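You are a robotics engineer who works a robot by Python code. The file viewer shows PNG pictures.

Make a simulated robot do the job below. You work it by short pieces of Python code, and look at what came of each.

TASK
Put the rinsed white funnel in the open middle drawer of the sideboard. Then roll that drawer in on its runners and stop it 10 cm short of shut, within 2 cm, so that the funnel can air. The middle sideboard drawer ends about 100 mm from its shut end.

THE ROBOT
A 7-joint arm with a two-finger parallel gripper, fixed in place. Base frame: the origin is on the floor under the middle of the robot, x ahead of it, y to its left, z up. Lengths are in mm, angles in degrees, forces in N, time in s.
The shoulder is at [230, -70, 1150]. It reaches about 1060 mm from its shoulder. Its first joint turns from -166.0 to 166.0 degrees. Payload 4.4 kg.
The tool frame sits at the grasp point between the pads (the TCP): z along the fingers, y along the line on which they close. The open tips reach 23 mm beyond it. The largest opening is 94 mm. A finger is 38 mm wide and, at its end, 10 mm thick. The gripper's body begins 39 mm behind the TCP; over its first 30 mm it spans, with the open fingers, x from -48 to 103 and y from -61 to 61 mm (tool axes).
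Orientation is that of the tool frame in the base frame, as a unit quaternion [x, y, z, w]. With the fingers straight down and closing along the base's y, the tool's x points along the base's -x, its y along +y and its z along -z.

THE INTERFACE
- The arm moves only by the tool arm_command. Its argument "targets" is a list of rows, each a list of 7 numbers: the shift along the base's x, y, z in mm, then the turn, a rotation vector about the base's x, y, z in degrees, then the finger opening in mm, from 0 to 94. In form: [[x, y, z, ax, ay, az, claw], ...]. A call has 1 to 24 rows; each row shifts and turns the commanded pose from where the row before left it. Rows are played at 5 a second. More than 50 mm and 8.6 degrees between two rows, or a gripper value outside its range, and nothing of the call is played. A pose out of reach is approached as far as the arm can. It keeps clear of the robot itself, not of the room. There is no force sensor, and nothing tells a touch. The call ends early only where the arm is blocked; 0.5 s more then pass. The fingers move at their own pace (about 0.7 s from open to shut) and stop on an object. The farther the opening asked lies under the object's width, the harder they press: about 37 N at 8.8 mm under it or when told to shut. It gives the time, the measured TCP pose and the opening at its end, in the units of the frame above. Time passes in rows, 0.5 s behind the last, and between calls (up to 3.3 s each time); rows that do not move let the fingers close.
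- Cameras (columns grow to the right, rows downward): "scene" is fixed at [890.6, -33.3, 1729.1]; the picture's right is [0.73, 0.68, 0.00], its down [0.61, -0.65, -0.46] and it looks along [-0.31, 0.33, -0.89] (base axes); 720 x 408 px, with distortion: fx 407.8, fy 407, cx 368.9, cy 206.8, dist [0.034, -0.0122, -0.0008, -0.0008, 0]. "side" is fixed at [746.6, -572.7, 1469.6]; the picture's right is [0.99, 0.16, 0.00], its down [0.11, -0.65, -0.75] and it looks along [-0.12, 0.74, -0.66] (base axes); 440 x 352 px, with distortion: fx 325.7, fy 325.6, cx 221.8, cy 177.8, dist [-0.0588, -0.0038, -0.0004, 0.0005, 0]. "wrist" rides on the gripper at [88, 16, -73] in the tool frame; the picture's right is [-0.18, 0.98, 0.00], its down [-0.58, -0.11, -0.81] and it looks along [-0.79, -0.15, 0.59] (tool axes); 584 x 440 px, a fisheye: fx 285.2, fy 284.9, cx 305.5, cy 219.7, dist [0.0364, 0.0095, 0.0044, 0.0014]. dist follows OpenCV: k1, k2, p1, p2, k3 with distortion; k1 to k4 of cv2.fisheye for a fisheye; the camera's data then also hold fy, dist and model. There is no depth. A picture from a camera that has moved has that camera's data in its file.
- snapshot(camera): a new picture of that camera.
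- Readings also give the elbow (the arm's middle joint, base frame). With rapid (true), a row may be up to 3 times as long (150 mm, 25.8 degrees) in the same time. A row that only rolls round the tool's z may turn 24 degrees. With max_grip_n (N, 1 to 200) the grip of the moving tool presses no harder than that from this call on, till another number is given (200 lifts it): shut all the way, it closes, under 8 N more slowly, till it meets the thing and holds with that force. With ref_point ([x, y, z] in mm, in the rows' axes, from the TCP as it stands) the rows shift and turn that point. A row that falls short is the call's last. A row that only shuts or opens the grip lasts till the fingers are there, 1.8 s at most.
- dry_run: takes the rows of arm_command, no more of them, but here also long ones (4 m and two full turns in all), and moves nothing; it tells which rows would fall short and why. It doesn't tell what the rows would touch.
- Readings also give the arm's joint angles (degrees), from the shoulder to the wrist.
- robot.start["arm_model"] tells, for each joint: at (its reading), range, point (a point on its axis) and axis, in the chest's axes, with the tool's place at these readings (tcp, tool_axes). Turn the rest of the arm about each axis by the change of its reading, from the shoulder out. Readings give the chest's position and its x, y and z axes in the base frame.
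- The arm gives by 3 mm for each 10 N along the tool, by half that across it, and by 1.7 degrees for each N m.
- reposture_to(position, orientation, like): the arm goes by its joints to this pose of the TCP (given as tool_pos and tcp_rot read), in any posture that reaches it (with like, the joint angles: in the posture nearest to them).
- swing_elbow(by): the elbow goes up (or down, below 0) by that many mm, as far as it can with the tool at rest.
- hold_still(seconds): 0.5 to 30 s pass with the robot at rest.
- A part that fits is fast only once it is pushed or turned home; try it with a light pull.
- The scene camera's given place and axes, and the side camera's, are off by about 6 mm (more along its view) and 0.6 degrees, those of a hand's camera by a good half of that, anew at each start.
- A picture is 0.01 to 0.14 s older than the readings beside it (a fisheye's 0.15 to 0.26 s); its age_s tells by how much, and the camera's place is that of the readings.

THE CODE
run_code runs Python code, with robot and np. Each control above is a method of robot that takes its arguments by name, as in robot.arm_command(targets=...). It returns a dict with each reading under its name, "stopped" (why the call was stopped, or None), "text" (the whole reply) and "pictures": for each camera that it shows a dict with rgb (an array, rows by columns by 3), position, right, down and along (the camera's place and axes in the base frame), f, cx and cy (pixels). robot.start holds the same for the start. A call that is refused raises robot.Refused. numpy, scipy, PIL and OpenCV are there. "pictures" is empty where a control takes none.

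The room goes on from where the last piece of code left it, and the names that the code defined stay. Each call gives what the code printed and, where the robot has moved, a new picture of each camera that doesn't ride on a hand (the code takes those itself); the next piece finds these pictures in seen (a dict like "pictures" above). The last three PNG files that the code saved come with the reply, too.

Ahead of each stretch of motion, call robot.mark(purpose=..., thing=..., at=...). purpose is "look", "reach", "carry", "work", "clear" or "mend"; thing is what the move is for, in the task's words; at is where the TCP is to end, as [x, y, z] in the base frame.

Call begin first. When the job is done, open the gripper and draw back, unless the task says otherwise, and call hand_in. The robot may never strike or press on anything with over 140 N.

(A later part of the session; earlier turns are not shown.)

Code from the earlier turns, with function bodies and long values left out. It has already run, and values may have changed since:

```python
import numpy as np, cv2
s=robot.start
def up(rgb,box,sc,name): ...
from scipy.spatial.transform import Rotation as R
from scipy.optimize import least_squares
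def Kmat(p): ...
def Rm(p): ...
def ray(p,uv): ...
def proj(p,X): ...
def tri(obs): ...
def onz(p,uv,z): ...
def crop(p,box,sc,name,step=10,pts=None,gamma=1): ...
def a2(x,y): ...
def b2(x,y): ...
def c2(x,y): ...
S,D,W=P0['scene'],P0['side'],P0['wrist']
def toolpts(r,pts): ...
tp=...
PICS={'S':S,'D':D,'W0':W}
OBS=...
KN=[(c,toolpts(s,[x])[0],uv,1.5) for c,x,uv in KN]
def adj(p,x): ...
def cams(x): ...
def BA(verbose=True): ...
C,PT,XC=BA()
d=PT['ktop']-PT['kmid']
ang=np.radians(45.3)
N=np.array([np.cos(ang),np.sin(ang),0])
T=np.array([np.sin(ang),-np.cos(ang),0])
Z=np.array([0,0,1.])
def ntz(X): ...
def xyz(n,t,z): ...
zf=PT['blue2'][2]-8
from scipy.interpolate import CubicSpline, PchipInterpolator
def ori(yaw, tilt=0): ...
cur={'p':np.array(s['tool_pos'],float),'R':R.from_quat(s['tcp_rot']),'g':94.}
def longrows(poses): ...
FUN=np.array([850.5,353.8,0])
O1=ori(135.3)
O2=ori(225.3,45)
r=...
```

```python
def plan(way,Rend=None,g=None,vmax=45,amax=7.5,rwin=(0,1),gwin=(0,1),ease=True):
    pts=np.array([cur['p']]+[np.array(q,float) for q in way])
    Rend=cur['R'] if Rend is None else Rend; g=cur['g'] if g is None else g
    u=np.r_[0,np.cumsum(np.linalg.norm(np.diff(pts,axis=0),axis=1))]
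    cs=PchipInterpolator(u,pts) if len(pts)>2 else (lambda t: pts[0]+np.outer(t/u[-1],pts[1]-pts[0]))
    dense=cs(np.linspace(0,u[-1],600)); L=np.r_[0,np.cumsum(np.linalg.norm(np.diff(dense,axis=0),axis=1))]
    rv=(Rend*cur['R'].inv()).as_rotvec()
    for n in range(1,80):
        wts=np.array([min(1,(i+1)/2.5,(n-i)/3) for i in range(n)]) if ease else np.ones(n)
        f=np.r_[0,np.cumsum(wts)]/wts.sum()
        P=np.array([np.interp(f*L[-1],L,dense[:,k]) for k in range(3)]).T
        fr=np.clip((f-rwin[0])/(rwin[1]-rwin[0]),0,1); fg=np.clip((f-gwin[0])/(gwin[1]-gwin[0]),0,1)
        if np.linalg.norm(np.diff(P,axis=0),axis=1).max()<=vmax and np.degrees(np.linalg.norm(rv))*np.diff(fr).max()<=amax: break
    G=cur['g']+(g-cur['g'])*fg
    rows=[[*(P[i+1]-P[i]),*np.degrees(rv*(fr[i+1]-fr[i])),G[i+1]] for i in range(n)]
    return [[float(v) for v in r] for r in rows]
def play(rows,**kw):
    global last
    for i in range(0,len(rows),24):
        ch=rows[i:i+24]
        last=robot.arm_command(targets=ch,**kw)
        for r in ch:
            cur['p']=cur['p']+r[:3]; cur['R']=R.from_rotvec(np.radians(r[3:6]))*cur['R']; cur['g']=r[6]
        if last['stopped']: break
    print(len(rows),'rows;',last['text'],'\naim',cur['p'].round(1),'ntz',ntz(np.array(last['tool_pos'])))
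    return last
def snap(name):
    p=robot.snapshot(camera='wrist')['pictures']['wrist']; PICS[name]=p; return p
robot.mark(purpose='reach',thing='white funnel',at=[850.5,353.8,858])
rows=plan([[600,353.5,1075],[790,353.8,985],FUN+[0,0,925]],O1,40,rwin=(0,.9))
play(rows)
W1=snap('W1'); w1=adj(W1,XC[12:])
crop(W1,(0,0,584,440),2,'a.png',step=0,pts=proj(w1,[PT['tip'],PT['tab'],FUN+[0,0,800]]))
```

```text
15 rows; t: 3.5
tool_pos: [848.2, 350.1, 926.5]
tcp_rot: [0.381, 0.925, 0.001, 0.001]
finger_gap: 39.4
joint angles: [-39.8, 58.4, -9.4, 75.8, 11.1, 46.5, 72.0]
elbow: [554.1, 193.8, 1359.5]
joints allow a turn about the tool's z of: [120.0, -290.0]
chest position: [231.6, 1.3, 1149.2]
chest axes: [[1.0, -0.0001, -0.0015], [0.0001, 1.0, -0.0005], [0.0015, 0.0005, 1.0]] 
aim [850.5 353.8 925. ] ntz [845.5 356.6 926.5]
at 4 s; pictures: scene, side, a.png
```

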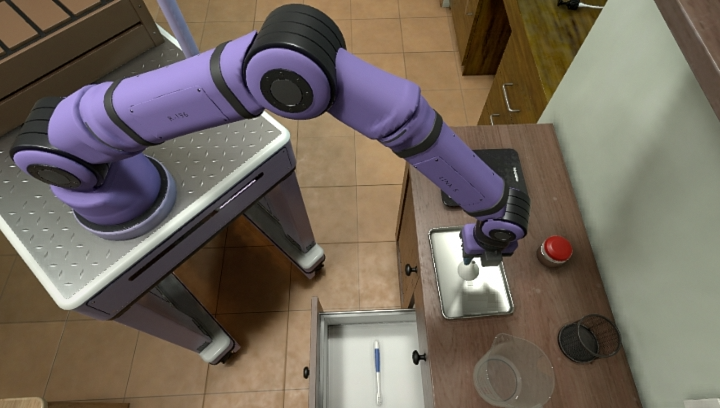

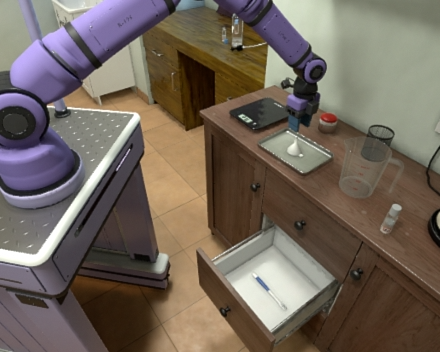

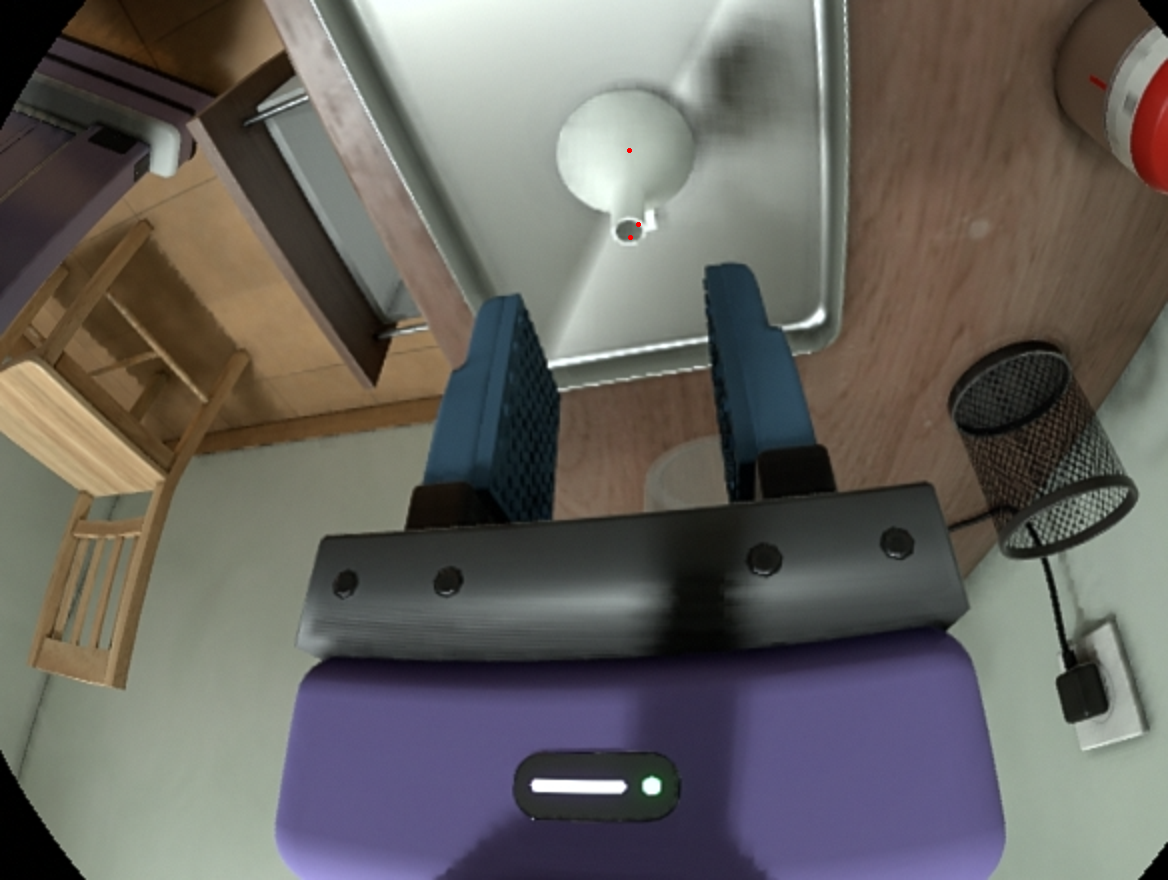

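```python
print({k:v for k,v in W1.items() if k!='rgb'})
W1=snap('W1'); print({k:v for k,v in W1.items() if k!='rgb'})
w1=adj(W1,XC[12:])
crop(W1,(265,30,385,170),7,'a.png')
crop(seen['side'],(275,70,335,170),9,'b.png')
crop(W1,(80,0,240,210),5,'c.png',gamma=.6)
```

```text
{'position': array([795.9, 425.7, 999.9]), 'right': array([0.8234, 0.5674, 0.0029]), 'down': array([ 0.3341, -0.4889,  0.8058]), 'along': array([ 0.4587, -0.6626, -0.5921]), 'f': 285.2, 'cx': 305.5, 'cy': 219.7, 'fy': 284.9, 'dist': array([0.0364, 0.0095, 0.0044, 0.0014]), 'model': 'fisheye', 'age_s': 0.193}
{'position': array([795.9, 425.7, 999.9]), 'right': array([0.8234, 0.5674, 0.0029]), 'down': array([ 0.3341, -0.4889,  0.8058]), 'along': array([ 0.4587, -0.6626, -0.5921]), 'f': 285.2, 'cx': 305.5, 'cy': 219.7, 'fy': 284.9, 'dist': array([0.0364, 0.0095, 0.0044, 0.0014]), 'model': 'fisheye', 'age_s': 0.193}
at 4 s; pictures: a.png, b.png, c.png
```

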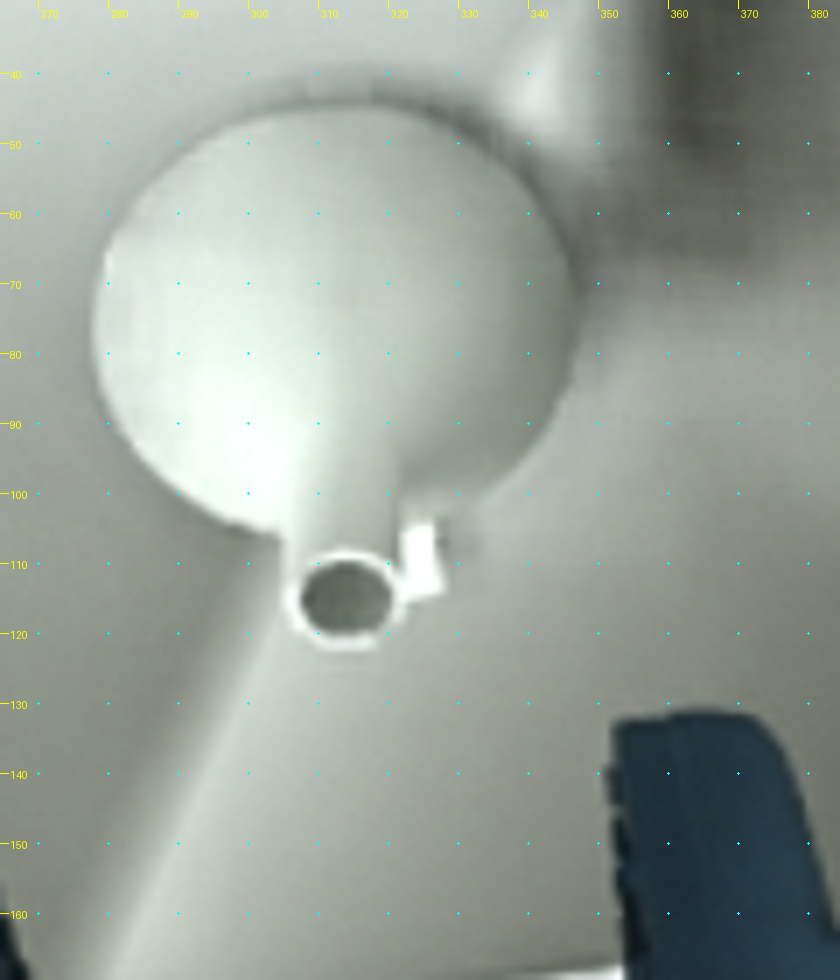

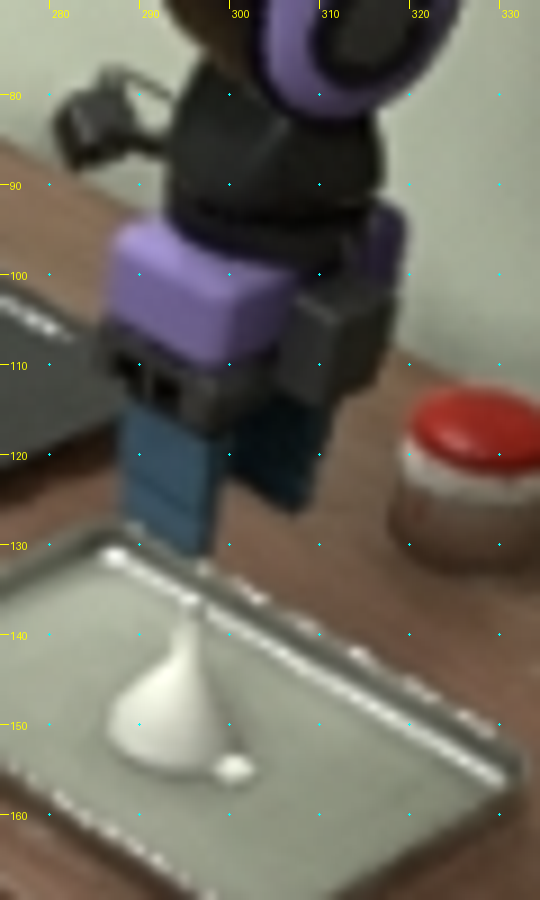

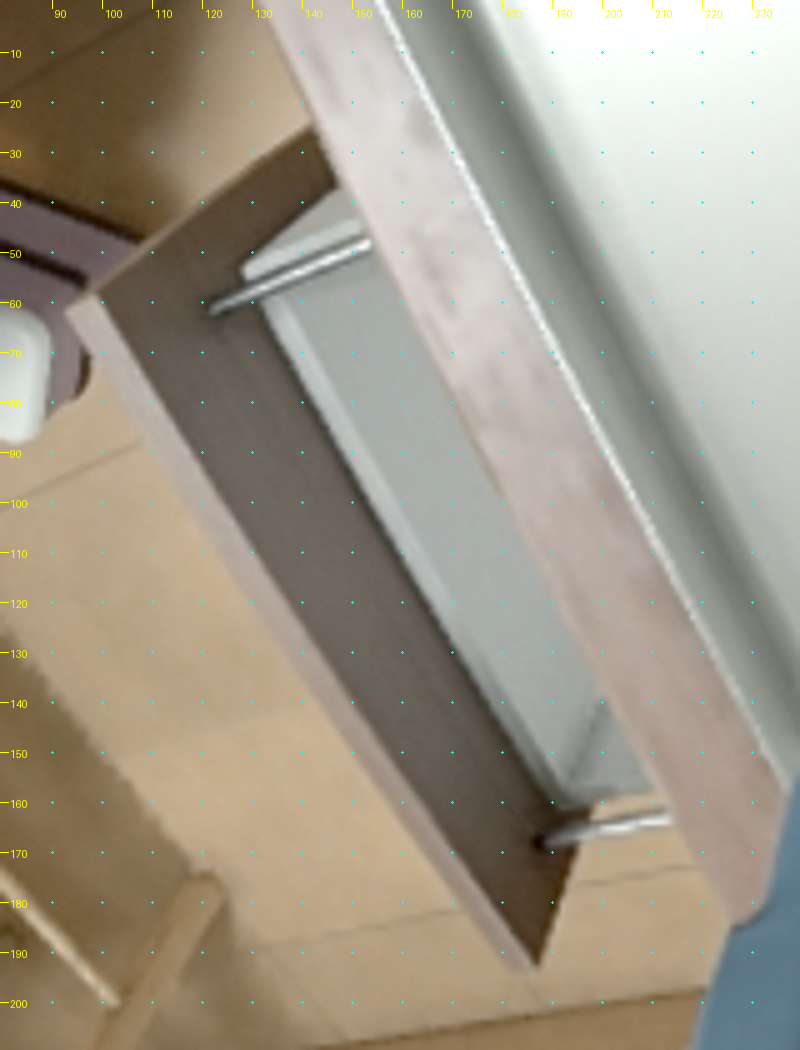

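```python
r1=last
OBS['tip']={'S':(472.9,261.7),'W1':(313.9,115.0)}
OBS['tab']['W1']=(321.0,109.5)
OBS['fo']['W1']=(92.3,62); OBS['fi']['W1']=(99.3,58.2)
OBS['fi2']={'D':(275.3,338.6),'W1':(187.2,192.5)}
OBS['fo2']={'D':(271.3,341.2),'W1':(183,194.5)}
KN+= [('W1',toolpts(r1,[[19,19.7,23]])[0],(352,132.5),1.5),('W1',toolpts(r1,[[19,-19.7,23]])[0],(259.5,147),1.5),('W1',toolpts(r1,[[-19,-19.7,23]])[0],(280,196),1.5),
('D',toolpts(r1,[[-19,-29.7,23]])[0],(297.2,131.7),1.5),('D',toolpts(r1,[[-19,19.7,23]])[0],(307.3,126.8),1.5)]
C,PT,XC=BA()
for k in PT: print(k,ntz(PT[k]))
for z in (798,802,806):
    Q=np.array([onz(C['W1'],uv,z) for uv in [(277.7,76),(347.2,73),(314,44.2),(290,51),(340,54),(290,99.5),(340,94),(300,104.5)]])
    A=np.c_[2*Q[:,:2],np.ones(len(Q))];c=np.linalg.lstsq(A,(Q[:,:2]**2).sum(1),rcond=None)[0]
    print(z,c[:2],2*np.sqrt(c[2]+c[0]**2+c[1]**2))
print('spout dia',np.linalg.norm(onz(C['W1'],(305.5,115),PT['tip'][2])-onz(C['W1'],(322.3,115),PT['tip'][2])))
```

```text
[[ 0.35 -1.82  4.65 -0.17 -0.11 -0.06]
 [ 0.32  0.57 -0.7   0.1  -0.23 -0.04]
 [-2.55  0.37 -3.78 -0.04  0.04  0.1 ]] 21.35262356635567
FL [469.4 578.  797.1] {'S': [0.3, -0.2], 'D': [0.1, -0.3], 'W0': [-0.3, -0.2]}
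BL [762.6 877.8 789.9] {'S': [-0.2, 0.3], 'D': [0.0, 0.4], 'W0': [1.1, 0.3]}
kdoor [724.1 305.3 655.9] {'S': [0.0, 0.1], 'D': [-0.1, -0.1], 'W0': [-0.0, -0.1]}
ktop [883.5 145.2 658.2] {'S': [0.0, 0.0], 'D': [-0.1, 0.0], 'W0': [0.1, 0.1]}
kmid [671.4 -68.  422.4] {'S': [0.1, -0.1], 'D': [-0.0, 0.1], 'W0': [-0.0, 0.1]}
kdoor2 [1044.5  -14.   654.6] {'D': [-0.1, 0.1], 'W0': [0.1, 0.1]}
fo [550.8  87.2 536.4] {'S': [-0.2, 0.1], 'D': [0.1, -0.4], 'W0': [-0.3, 0.0], 'W1': [0.2, -0.2]}
fi [562.5  99.2 534.6] {'S': [0.1, -0.0], 'D': [0.4, 0.3], 'W1': [-0.3, -0.1]}
tip [848.7 353.6 858.8] {'S': [-0.7, -0.1], 'W1': [0.1, 0.0]}
tab [872.6 332.1 801.8] {'S': [0.1, 0.0], 'D': [0.4, 0.2], 'W0': [1.4, -0.0], 'W1': [-0.2, 0.0]}
blue1 [772.  132.3 341.5] {'S': [-0.1, -0.1], 'D': [0.2, 0.1]}
blue2 [821.8  83.8 341.2] {'S': [0.1, -0.1], 'D': [0.1, 0.0], 'W0': [-0.2, -0.1]}
head [887.7  17.6 341.1] {'S': [0.1, 0.2], 'D': [-0.1, -0.2], 'W0': [-0.2, -0.2]}
lcd [700.4 480.6 818.4] {'S': [0.2, -0.2], 'D': [-0.1, 0.1], 'W0': [-0.1, 0.0]}
fi2 [ 837.  -176.3  530.8] {'D': [-0.3, -0.0], 'W1': [0.2, 0.1]}
fo2 [ 827.5 -186.5  534.1] {'D': [0.3, 0.0], 'W1': [-0.2, -0.1]}
FL [741.  -72.9 797.1]
BL [1160.4  -75.4  789.9]
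kdoor [726.3 300.  655.9]
ktop [724.6 525.9 658.2]
kmid [424.  525.  422.4]
kdoor2 [724.7 752.3 654.6]
fo [449.4 330.1 536.4]
fi [466.2 330.  534.6]
tip [848.3 354.6 858.8]
tab [849.8 386.7 801.8]
blue1 [637.1 455.7 341.5]
blue2 [637.6 525.2 341.2]
head [636.9 618.6 341.1]
lcd [834.3 159.8 818.4]
fi2 [463.4 719.  530.8]
fo2 [449.5 719.4 534.1]
798 [851.31069376 350.63060597] 53.11574270106618
802 [850.15389648 352.11651532] 52.07644983680595
806 [848.99709919 353.60242466] 51.03715697257015
spout dia 9.788159423282433
at 4 s; pictures: none, as the robot has not moved
```

```python
off=np.array(last['tool_pos'])-cur['p']
tgt=np.array([849.5,353.0,860.5])
robot.mark(purpose='reach',thing='white funnel',at=tgt.tolist())
rows=plan([tgt-off],O1,30,vmax=25)
rows+=[[0,0,0,0,0,0,30],[0,0,0,0,0,0,0]]
play(rows,max_grip_n=15)
W2=snap('W2')
crop(W2,(150,60,450,280),4,'a.png',step=0)
sd=robot.snapshot(camera='side')['pictures']['side']
crop(sd,(265,90,335,175),9,'b.png')
```

```text
6 rows; t: 6.3
tool_pos: [851.0, 356.4, 860.8]
tcp_rot: [0.381, 0.924, -0.001, 0.002]
finger_gap: 10.6
joint angles: [-39.8, 64.8, -9.1, 72.6, 11.5, 43.4, 72.3]
elbow: [571.0, 206.0, 1310.2]
joints allow a turn about the tool's z of: [120.0, -290.0]
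chest position: [231.5, 1.3, 1149.2]
chest axes: [[1.0, 0.0, -0.0014], [0.0, 1.0, -0.0005], [0.0014, 0.0005, 1.0]] 
aim [851.8 356.7 859. ] ntz [851.9 354.2 860.8]
at 6 s; pictures: scene, side, a.png, b.png
```

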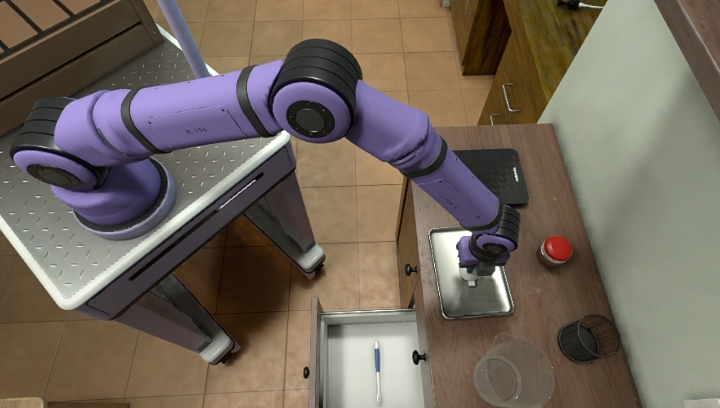

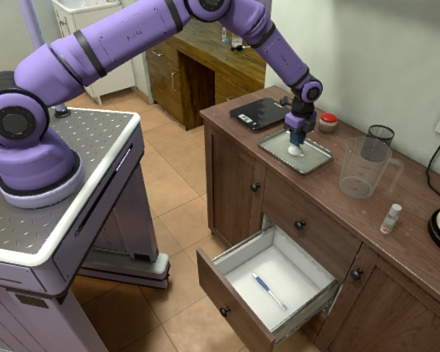

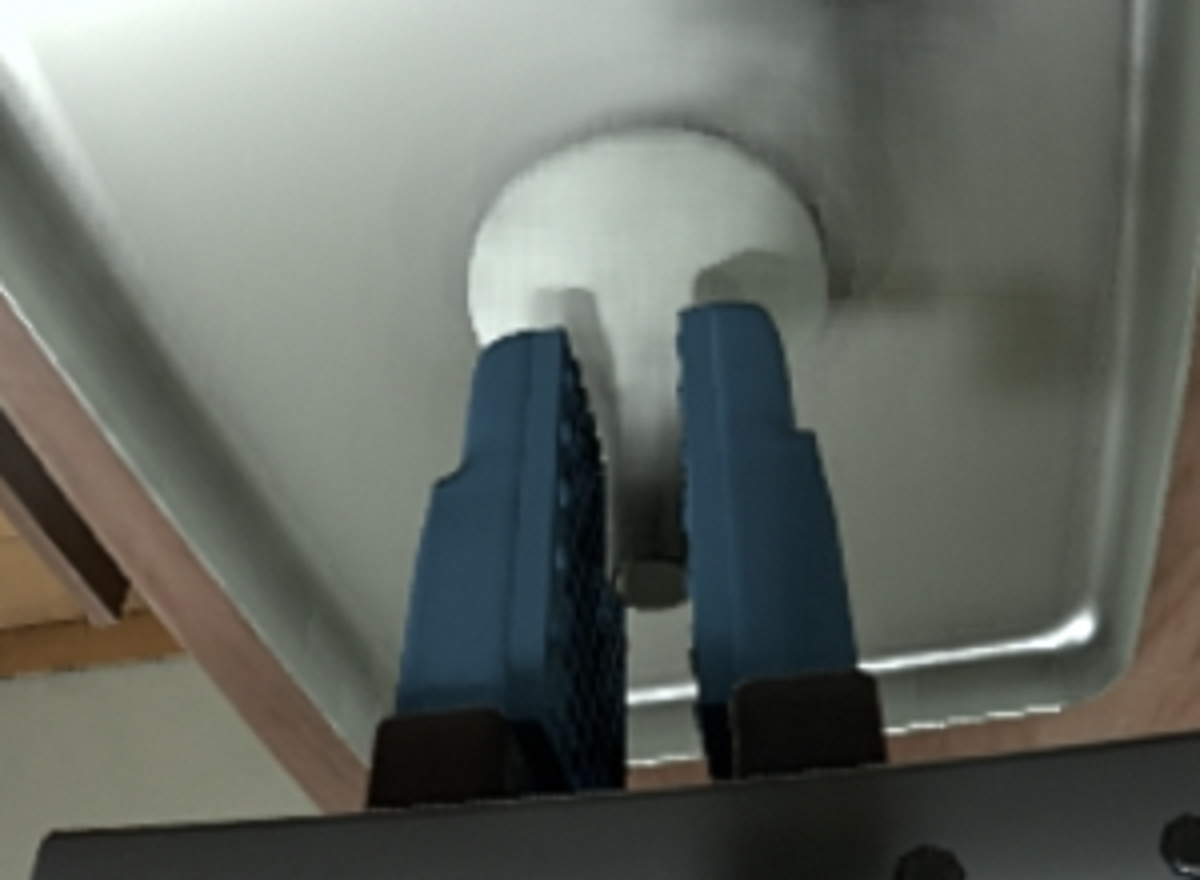

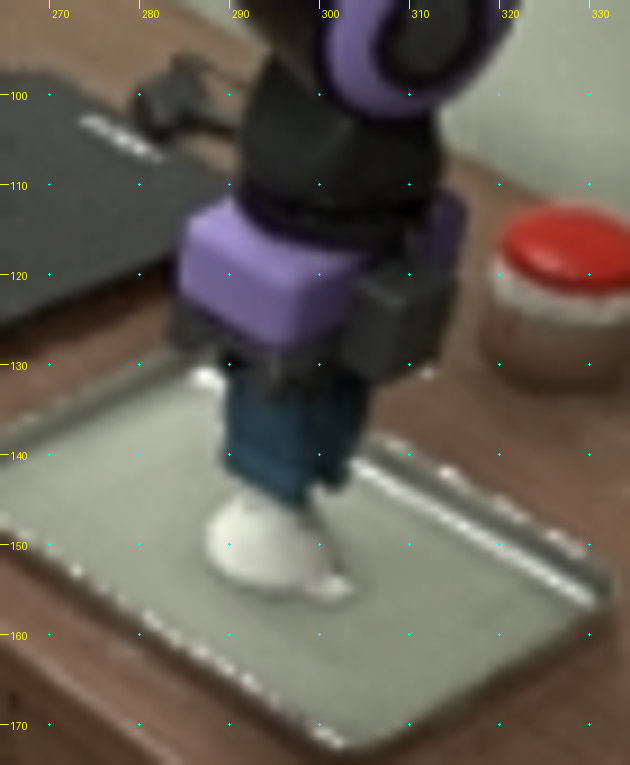

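```python
r2=last
cur['g']=0
robot.mark(purpose='carry',thing='white funnel',at=xyz(555,530,394).round().tolist())
rows=plan([xyz(848,356,890),xyz(790,370,922),xyz(670,430,890),xyz(590,500,760),xyz(560,530,580),xyz(556,530,440)],O1,0,vmax=42)
p=cur['p'].copy()
for r in rows: p=p+r[:3]; print(ntz(p))
play(rows)
W3=snap('W3'); r3=last
w3=adj(W3,XC[12:])
crop(W3,(0,0,584,440),2,'a.png',step=0,pts=proj(w3,[PT['blue1'],PT['blue2'],PT['head']]))
```

```text
[851.5 354.9 875.2]
[837.4 358.3 903. ]
[801.9 366.2 920.3]
[764.1 380.1 920.1]
[727.6 396.1 912.6]
[693.2 414.2 901.2]
[663.  435.8 885.2]
[638.9 456.1 859.9]
[619.  473.4 829.1]
[602.4 488.3 795.2]
[589.6 500.4 758.7]
[579.9 510.1 720.6]
[571.6 518.3 681.7]
[565.2 524.8 642.2]
[561.1 528.9 602.1]
[559.5 530.4 561.6]
[558.2 530.8 521.1]
[557.  530.6 480.5]
[556.3 530.3 453.5]
[556. 530. 440.]
20 rows; t: 11.5
tool_pos: [765.7, 21.2, 443.2]
tcp_rot: [0.381, 0.924, -0.002, 0.001]
finger_gap: 10.1
joint angles: [-11.0, 100.1, -1.6, 73.1, 11.0, 6.7, 45.2]
elbow: [676.3, 15.0, 1027.1]
joints allow a turn about the tool's z of: [180.0, -280.0]
chest position: [231.2, 1.3, 1149.1]
chest axes: [[1.0, 0.0, -0.0016], [0.0, 1.0, 0.0], [0.0016, 0.0, 1.0]] 
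aim [767.8  22.4 440. ] ntz [553.7 529.3 443.2]
at 11 s; pictures: scene, side, a.png
```

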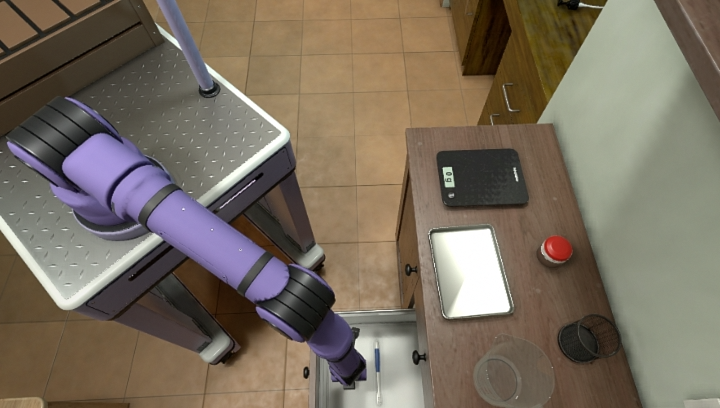

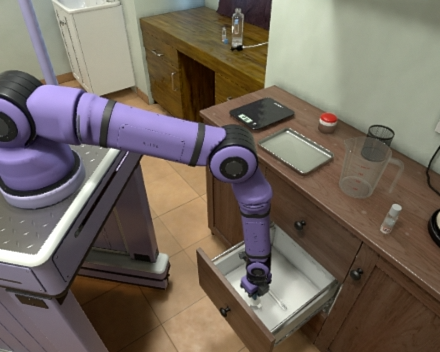

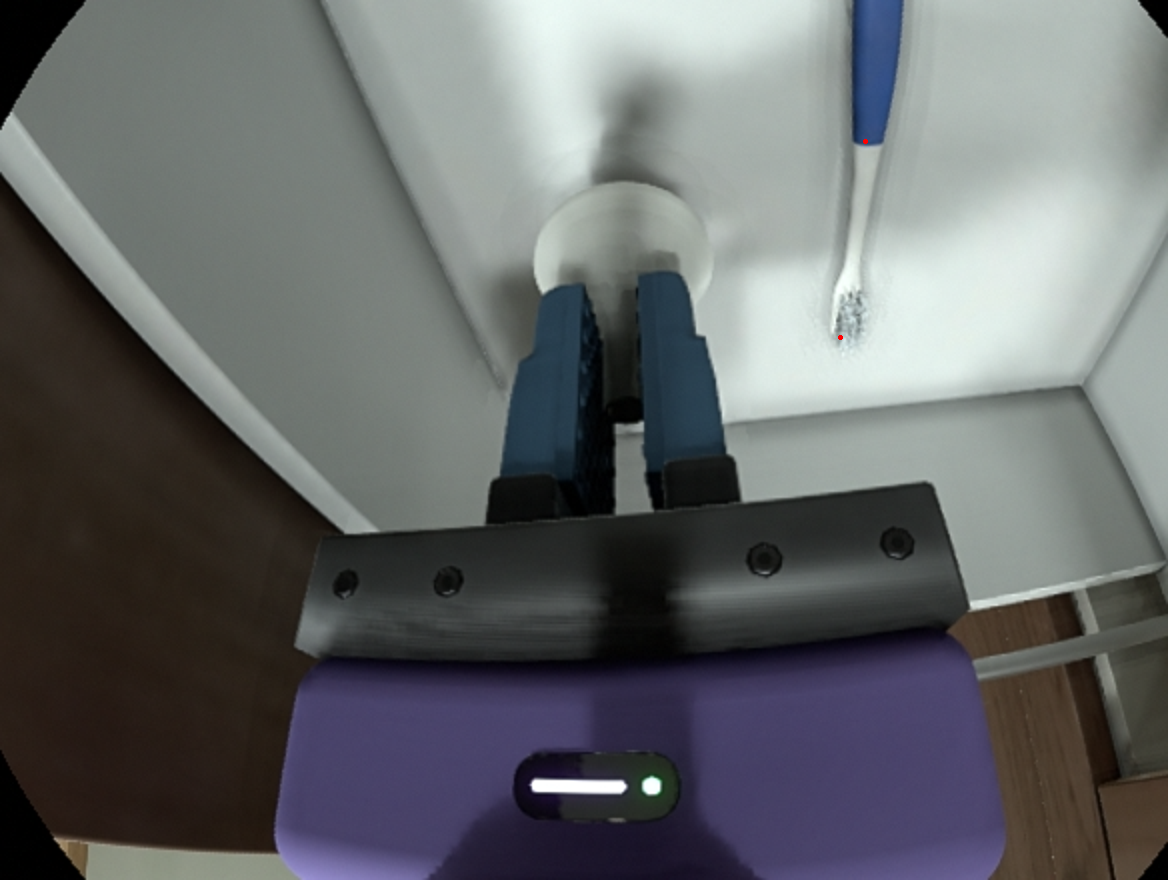

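```python
OBS['blue2']['W3']=(434.0,72.0)
OBS['cBR']={'W0':(277,174.3),'W3':(541,192.5)}
C,PT,XC=BA()
for k in PT: print(k,ntz(PT[k]))
for z in (325,330,335,340):
    print(z,'front floor edge',[ntz(onz(C['W3'],uv,z))[:2] for uv in [(161,0),(205,97),(251,192)]],'S',ntz(onz(C['S'],(327.5,324.7),z))[:2],'D',ntz(onz(C['D'],(272.3,244),z))[:2],'W3',ntz(onz(C['W3'],(541,192.5),z))[:2],ntz(onz(C['W3'],(370,210.5),z))[:2],'W0',ntz(onz(C['W0'],(277,174.3),z))[:2])
crop(W3,(380,0,584,220),5,'a.png')
crop(W3,(230,70,390,240),6,'b.png')
crop(W2,(230,70,390,240),6,'c.png')
```

```text
[[ 0.24 -2.4   4.75 -0.14 -0.13 -0.01]
 [ 0.37  0.55 -0.23  0.09 -0.24  0.02]
 [-2.62  0.25 -3.76  0.01  0.01  0.11]] 21.805391473851106
FL [469.5 577.9 797.4] {'S': [0.3, -0.2], 'D': [0.1, -0.3], 'W0': [-0.3, -0.2]}
BL [762.4 877.6 790.5] {'S': [-0.2, 0.3], 'D': [0.0, 0.4], 'W0': [1.1, 0.3]}
kdoor [724.4 305.4 656.4] {'S': [0.1, 0.1], 'D': [-0.1, -0.1], 'W0': [-0.0, -0.1]}
ktop [883.7 145.5 658.9] {'S': [0.0, 0.0], 'D': [-0.1, 0.0], 'W0': [0.1, 0.1]}
kmid [672.1 -67.6 423.1] {'S': [0.1, -0.1], 'D': [-0.1, 0.1], 'W0': [-0.0, 0.1]}
kdoor2 [1044.7  -13.6  655.5] {'D': [-0.1, 0.1], 'W0': [0.1, 0.1]}
fo [551.4  87.3 536.9] {'S': [-0.2, 0.1], 'D': [0.1, -0.4], 'W0': [-0.3, 0.1], 'W1': [0.1, -0.2]}
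fi [563.1  99.4 535.2] {'S': [0.1, -0.0], 'D': [0.4, 0.3], 'W1': [-0.3, -0.1]}
tip [848.6 353.7 859.2] {'S': [-0.7, -0.1], 'W1': [0.1, 0.0]}
tab [872.5 332.2 802.4] {'S': [0.1, -0.0], 'D': [0.3, 0.2], 'W0': [1.4, -0.1], 'W1': [-0.1, 0.1]}
blue1 [772.6 132.5 342.6] {'S': [-0.1, -0.1], 'D': [0.2, 0.1]}
blue2 [822.6  83.9 343.3] {'S': [0.1, -0.0], 'D': [0.2, -0.1], 'W0': [-0.3, 0.2], 'W3': [-0.0, -0.1]}
head [888.3  18.  342.1] {'S': [0.1, 0.2], 'D': [-0.1, -0.2], 'W0': [-0.2, -0.2]}
lcd [700.5 480.7 818.9] {'S': [0.2, -0.2], 'D': [-0.1, 0.1], 'W0': [-0.2, 0.0]}
fi2 [ 837.5 -175.9  531.7] {'D': [-0.3, -0.0], 'W1': [0.2, 0.1]}
fo2 [ 828.  -186.1  534.9] {'D': [0.3, 0.0], 'W1': [-0.2, -0.1]}
cBR [1035.9   91.6  342.1] {'W0': [0.2, -0.2], 'W3': [-0.0, 0.1]}
FL [741.  -72.8 797.4]
BL [1160.1  -75.4  790.5]
kdoor [726.6 300.  656.4]
ktop [725.  525.8 658.9]
kmid [424.7 525.3 423.1]
kdoor2 [725.2 752.1 655.5]
fo [449.9 330.5 536.9]
fi [466.7 330.4 535.2]
tip [848.4 354.4 859.2]
tab [849.9 386.5 802.4]
blue1 [637.6 455.9 342.6]
blue2 [638.2 525.7 343.3]
head [637.6 618.7 342.1]
lcd [834.4 159.8 818.9]
fi2 [464.1 719.  531.7]
fo2 [450.2 719.4 534.9]
cBR [793.8 671.9 342.1]
325 front floor edge [array([473.5, 448. ]), array([473.6, 526.9]), array([473.6, 640.4])] S [479.  371.8] D [807.3 366.1] W3 [815.7 694.7] [593.5 694. ] W0 [801.  688.6]
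330 front floor edge [array([476. , 447.7]), array([476.1, 524.6]), array([476.1, 635.1])] S [479.5 372.8] D [804.3 368.6] W3 [809.3 688. ] [592.8 687.3] W0 [798.8 684.1]
335 front floor edge [array([478.5, 447.5]), array([478.6, 522.3]), array([478.6, 629.9])] S [479.9 373.8] D [801.2 371.1] W3 [802.9 681.3] [592.2 680.7] W0 [796.7 679.7]
340 front floor edge [array([481. , 447.2]), array([481.1, 519.9]), array([481.1, 624.6])] S [480.3 374.8] D [798.2 373.5] W3 [796.5 674.6] [591.6 674. ] W0 [794.5 675.2]
at 11 s; pictures: a.png, b.png, c.png
```

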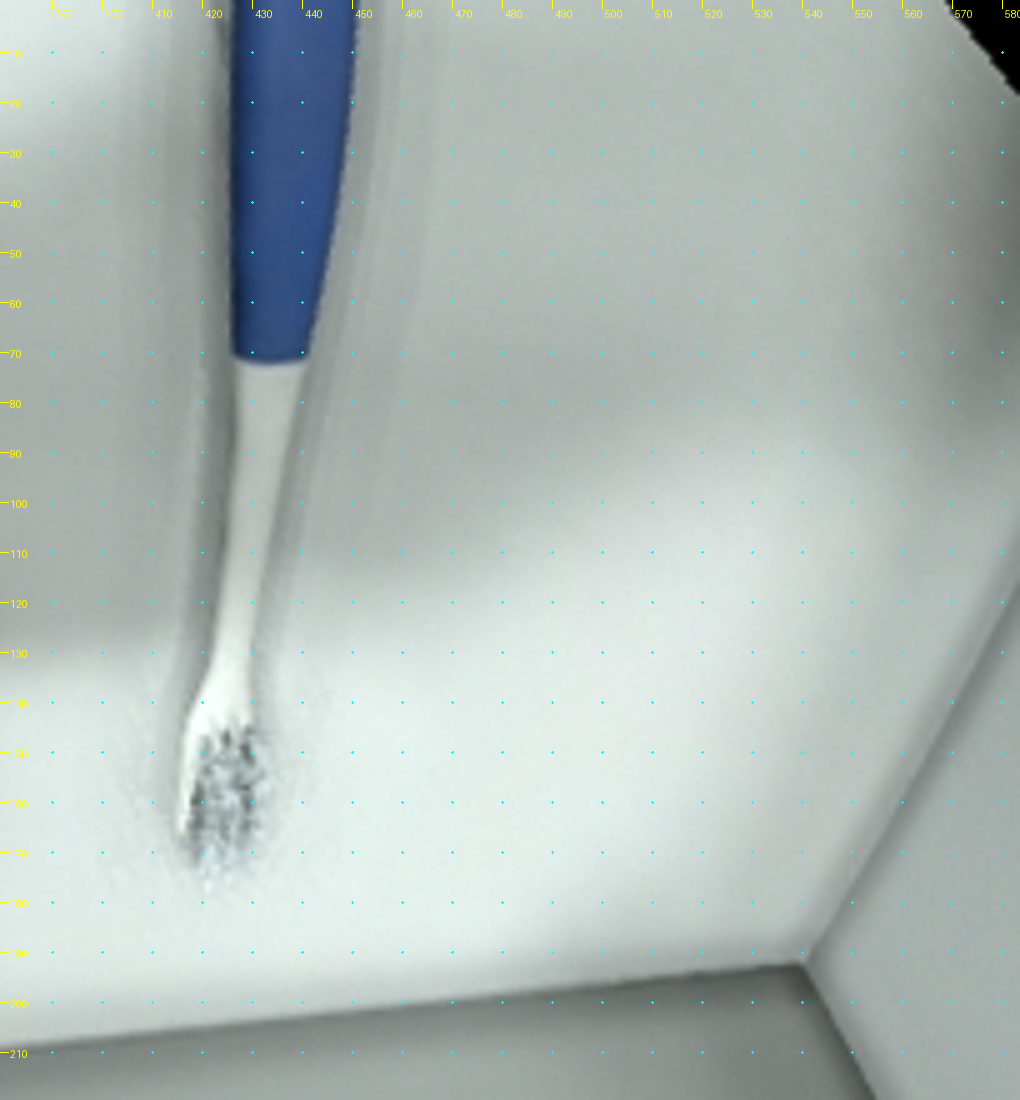

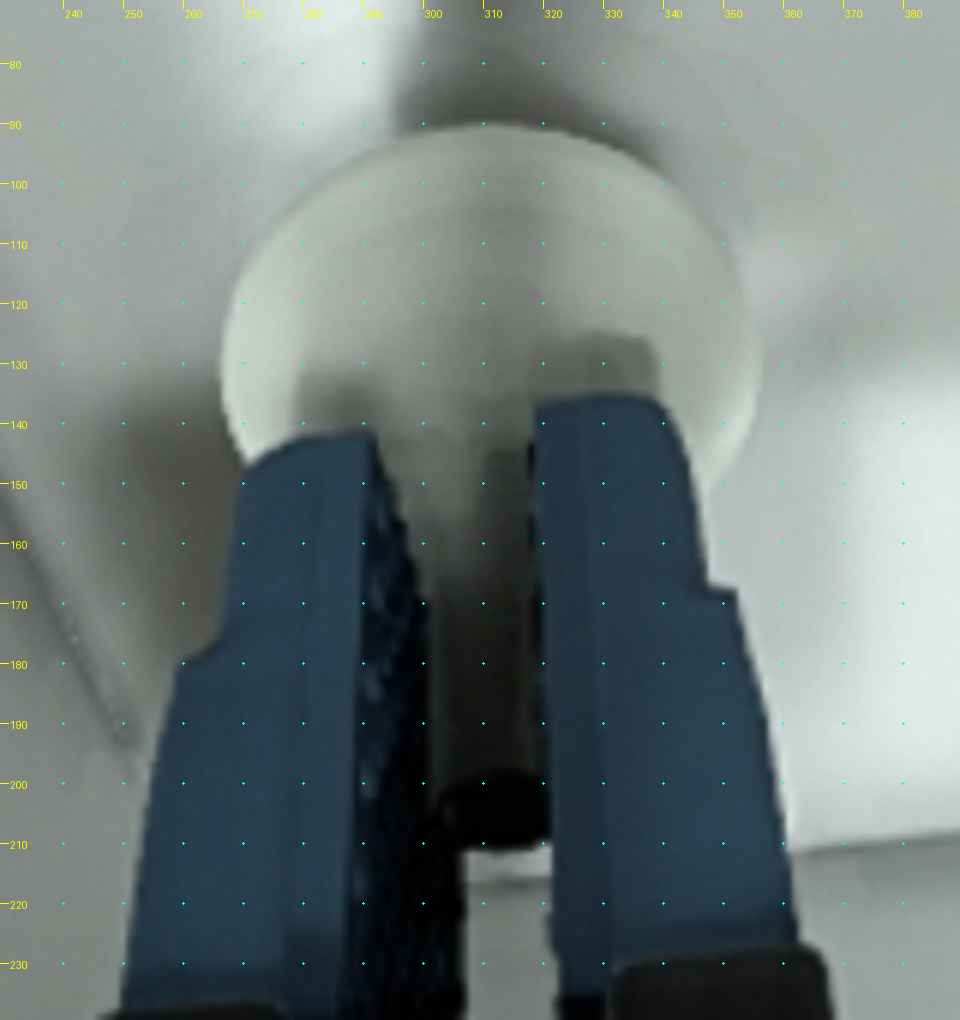

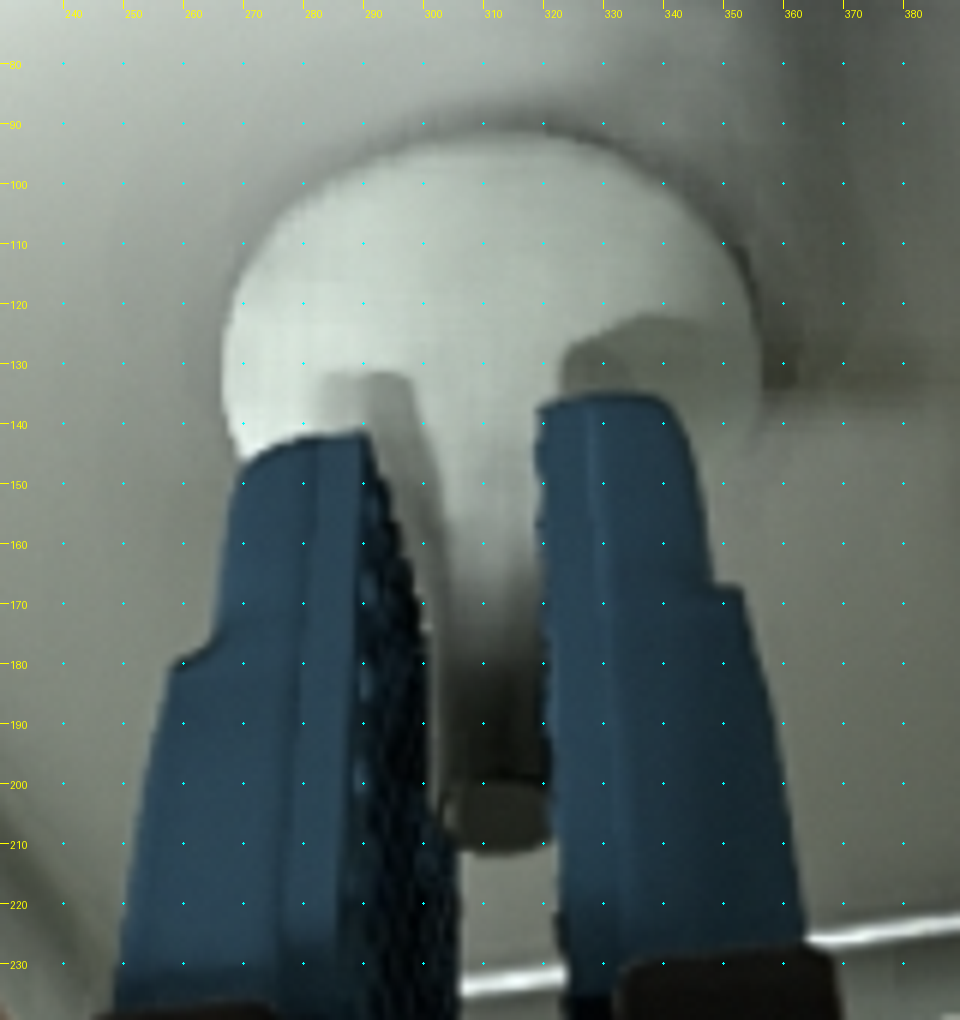

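```python
rows=plan([cur['p']+[0,0,-44.5]],O1,0,vmax=22)
play(rows)
W4=snap('W4'); r4=last
crop(W4,(0,0,584,440),2,'a.png',step=0)
crop(W4,(230,70,390,240),6,'b.png')
```

```text
3 rows; t: 12.4
tool_pos: [765.2, 21.7, 399.3]
tcp_rot: [0.381, 0.924, -0.002, 0.001]
finger_gap: 10.1
joint angles: [-11.4, 106.3, -2.2, 64.7, 11.5, 9.0, 45.6]
elbow: [655.4, 15.7, 977.4]
joints allow a turn about the tool's z of: [170.0, -280.0]
chest position: [231.2, 1.3, 1149.1]
chest axes: [[1.0, 0.0, -0.0016], [0.0, 1.0, 0.0], [0.0016, 0.0, 1.0]] 
aim [767.8  22.4 395.5] ntz [553.7 528.6 399.3]
at 12 s; pictures: scene, side, a.png, b.png
```

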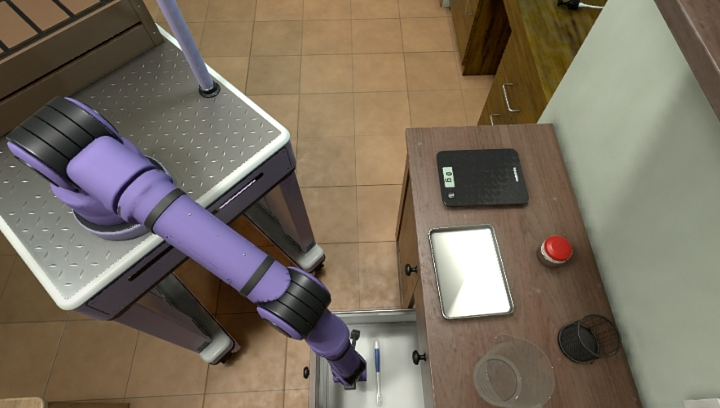

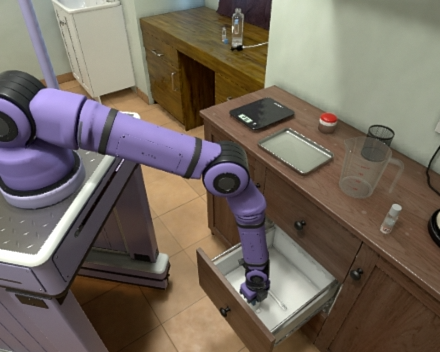

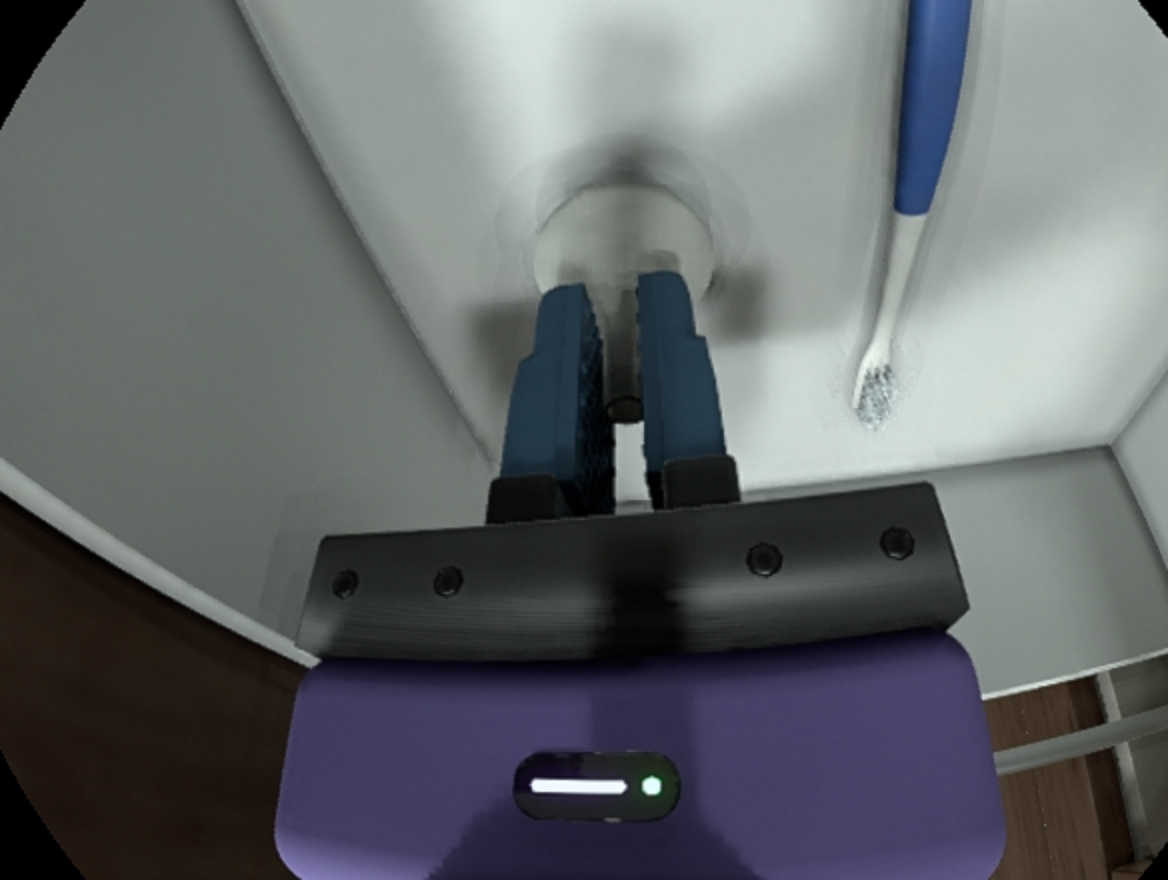

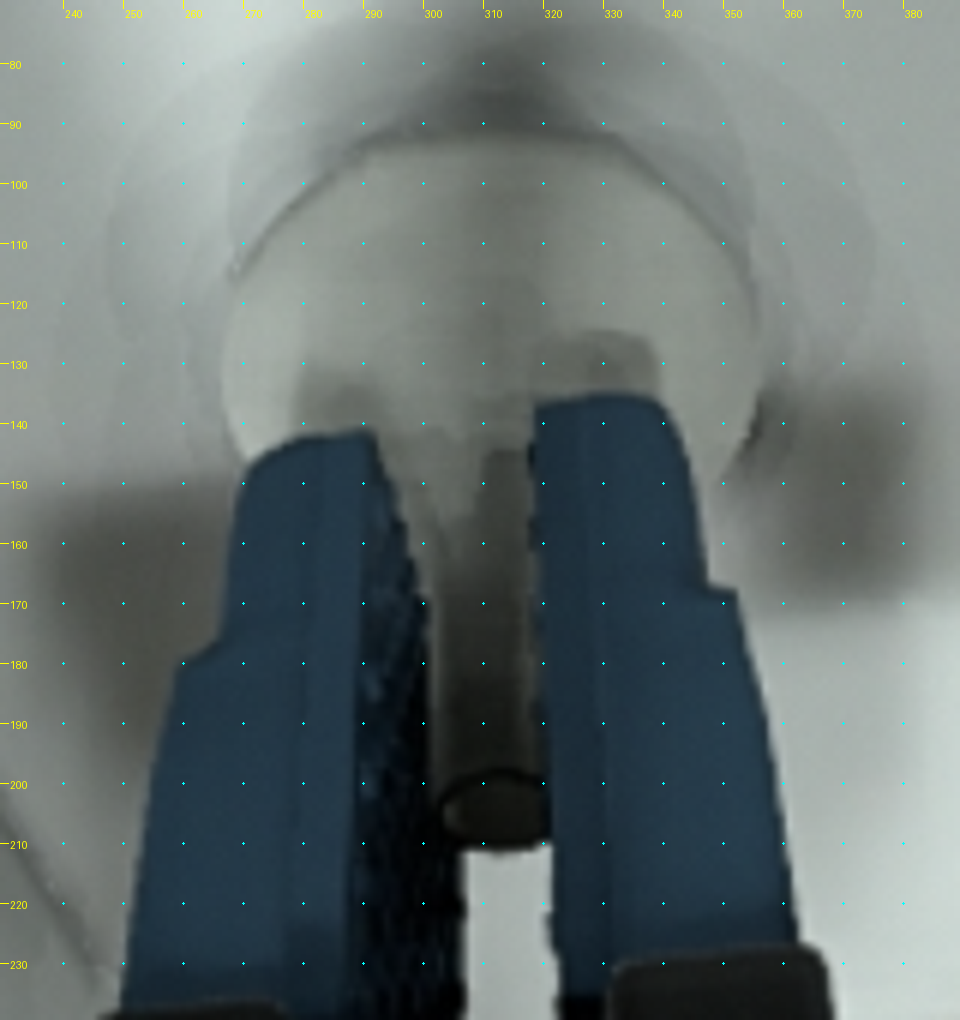

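```python
robot.mark(purpose='clear',thing='white funnel',at=xyz(540,529,590).round().tolist())
cur['g']=36
rows=[[0,0,0,0,0,0,36]]+plan([xyz(556,530,470),xyz(553,530,540),xyz(540,529,590)],O1,46,vmax=45,gwin=(.3,1))
p=cur['p'].copy()
for r in rows: p=p+r[:3]; print(ntz(p),r[6])
play(rows)
W5=snap('W5'); r5=last
crop(W5,(0,0,584,440),2,'a.png',step=0)
crop(seen['side'],(185,200,375,352),5,'b.png',step=0)
```

```text
[556.  530.  395.5] 36
[556.  530.  410.6] 36.0
[556.  530.  440.8] 36.0
[555.9 530.  478.6] 37.75824175824176
[554.6 530.  516.3] 40.505494505494504
[551.  529.9 553.9] 43.252747252747255
[544.2 529.3 578.1] 45.08424908424908
[540. 529. 590.] 46.0
8 rows; t: 14.8
tool_pos: [753.9, 12.0, 592.3]
tcp_rot: [0.381, 0.925, 0.001, -0.001]
finger_gap: 45.3
joint angles: [-9.2, 81.2, -0.4, 95.9, 11.1, 2.9, 42.9]
elbow: [692.2, 4.1, 1178.4]
joints allow a turn about the tool's z of: [190.0, -300.0]
chest position: [231.2, 1.2, 1149.1]
chest axes: [[1.0, 0.0001, -0.0016], [-0.0001, 1.0, 0.0001], [0.0016, -0.0001, 1.0]] 
aim [755.8  11.7 590. ] ntz [538.8 527.4 592.3]
at 15 s; pictures: scene, side, a.png, b.png
```

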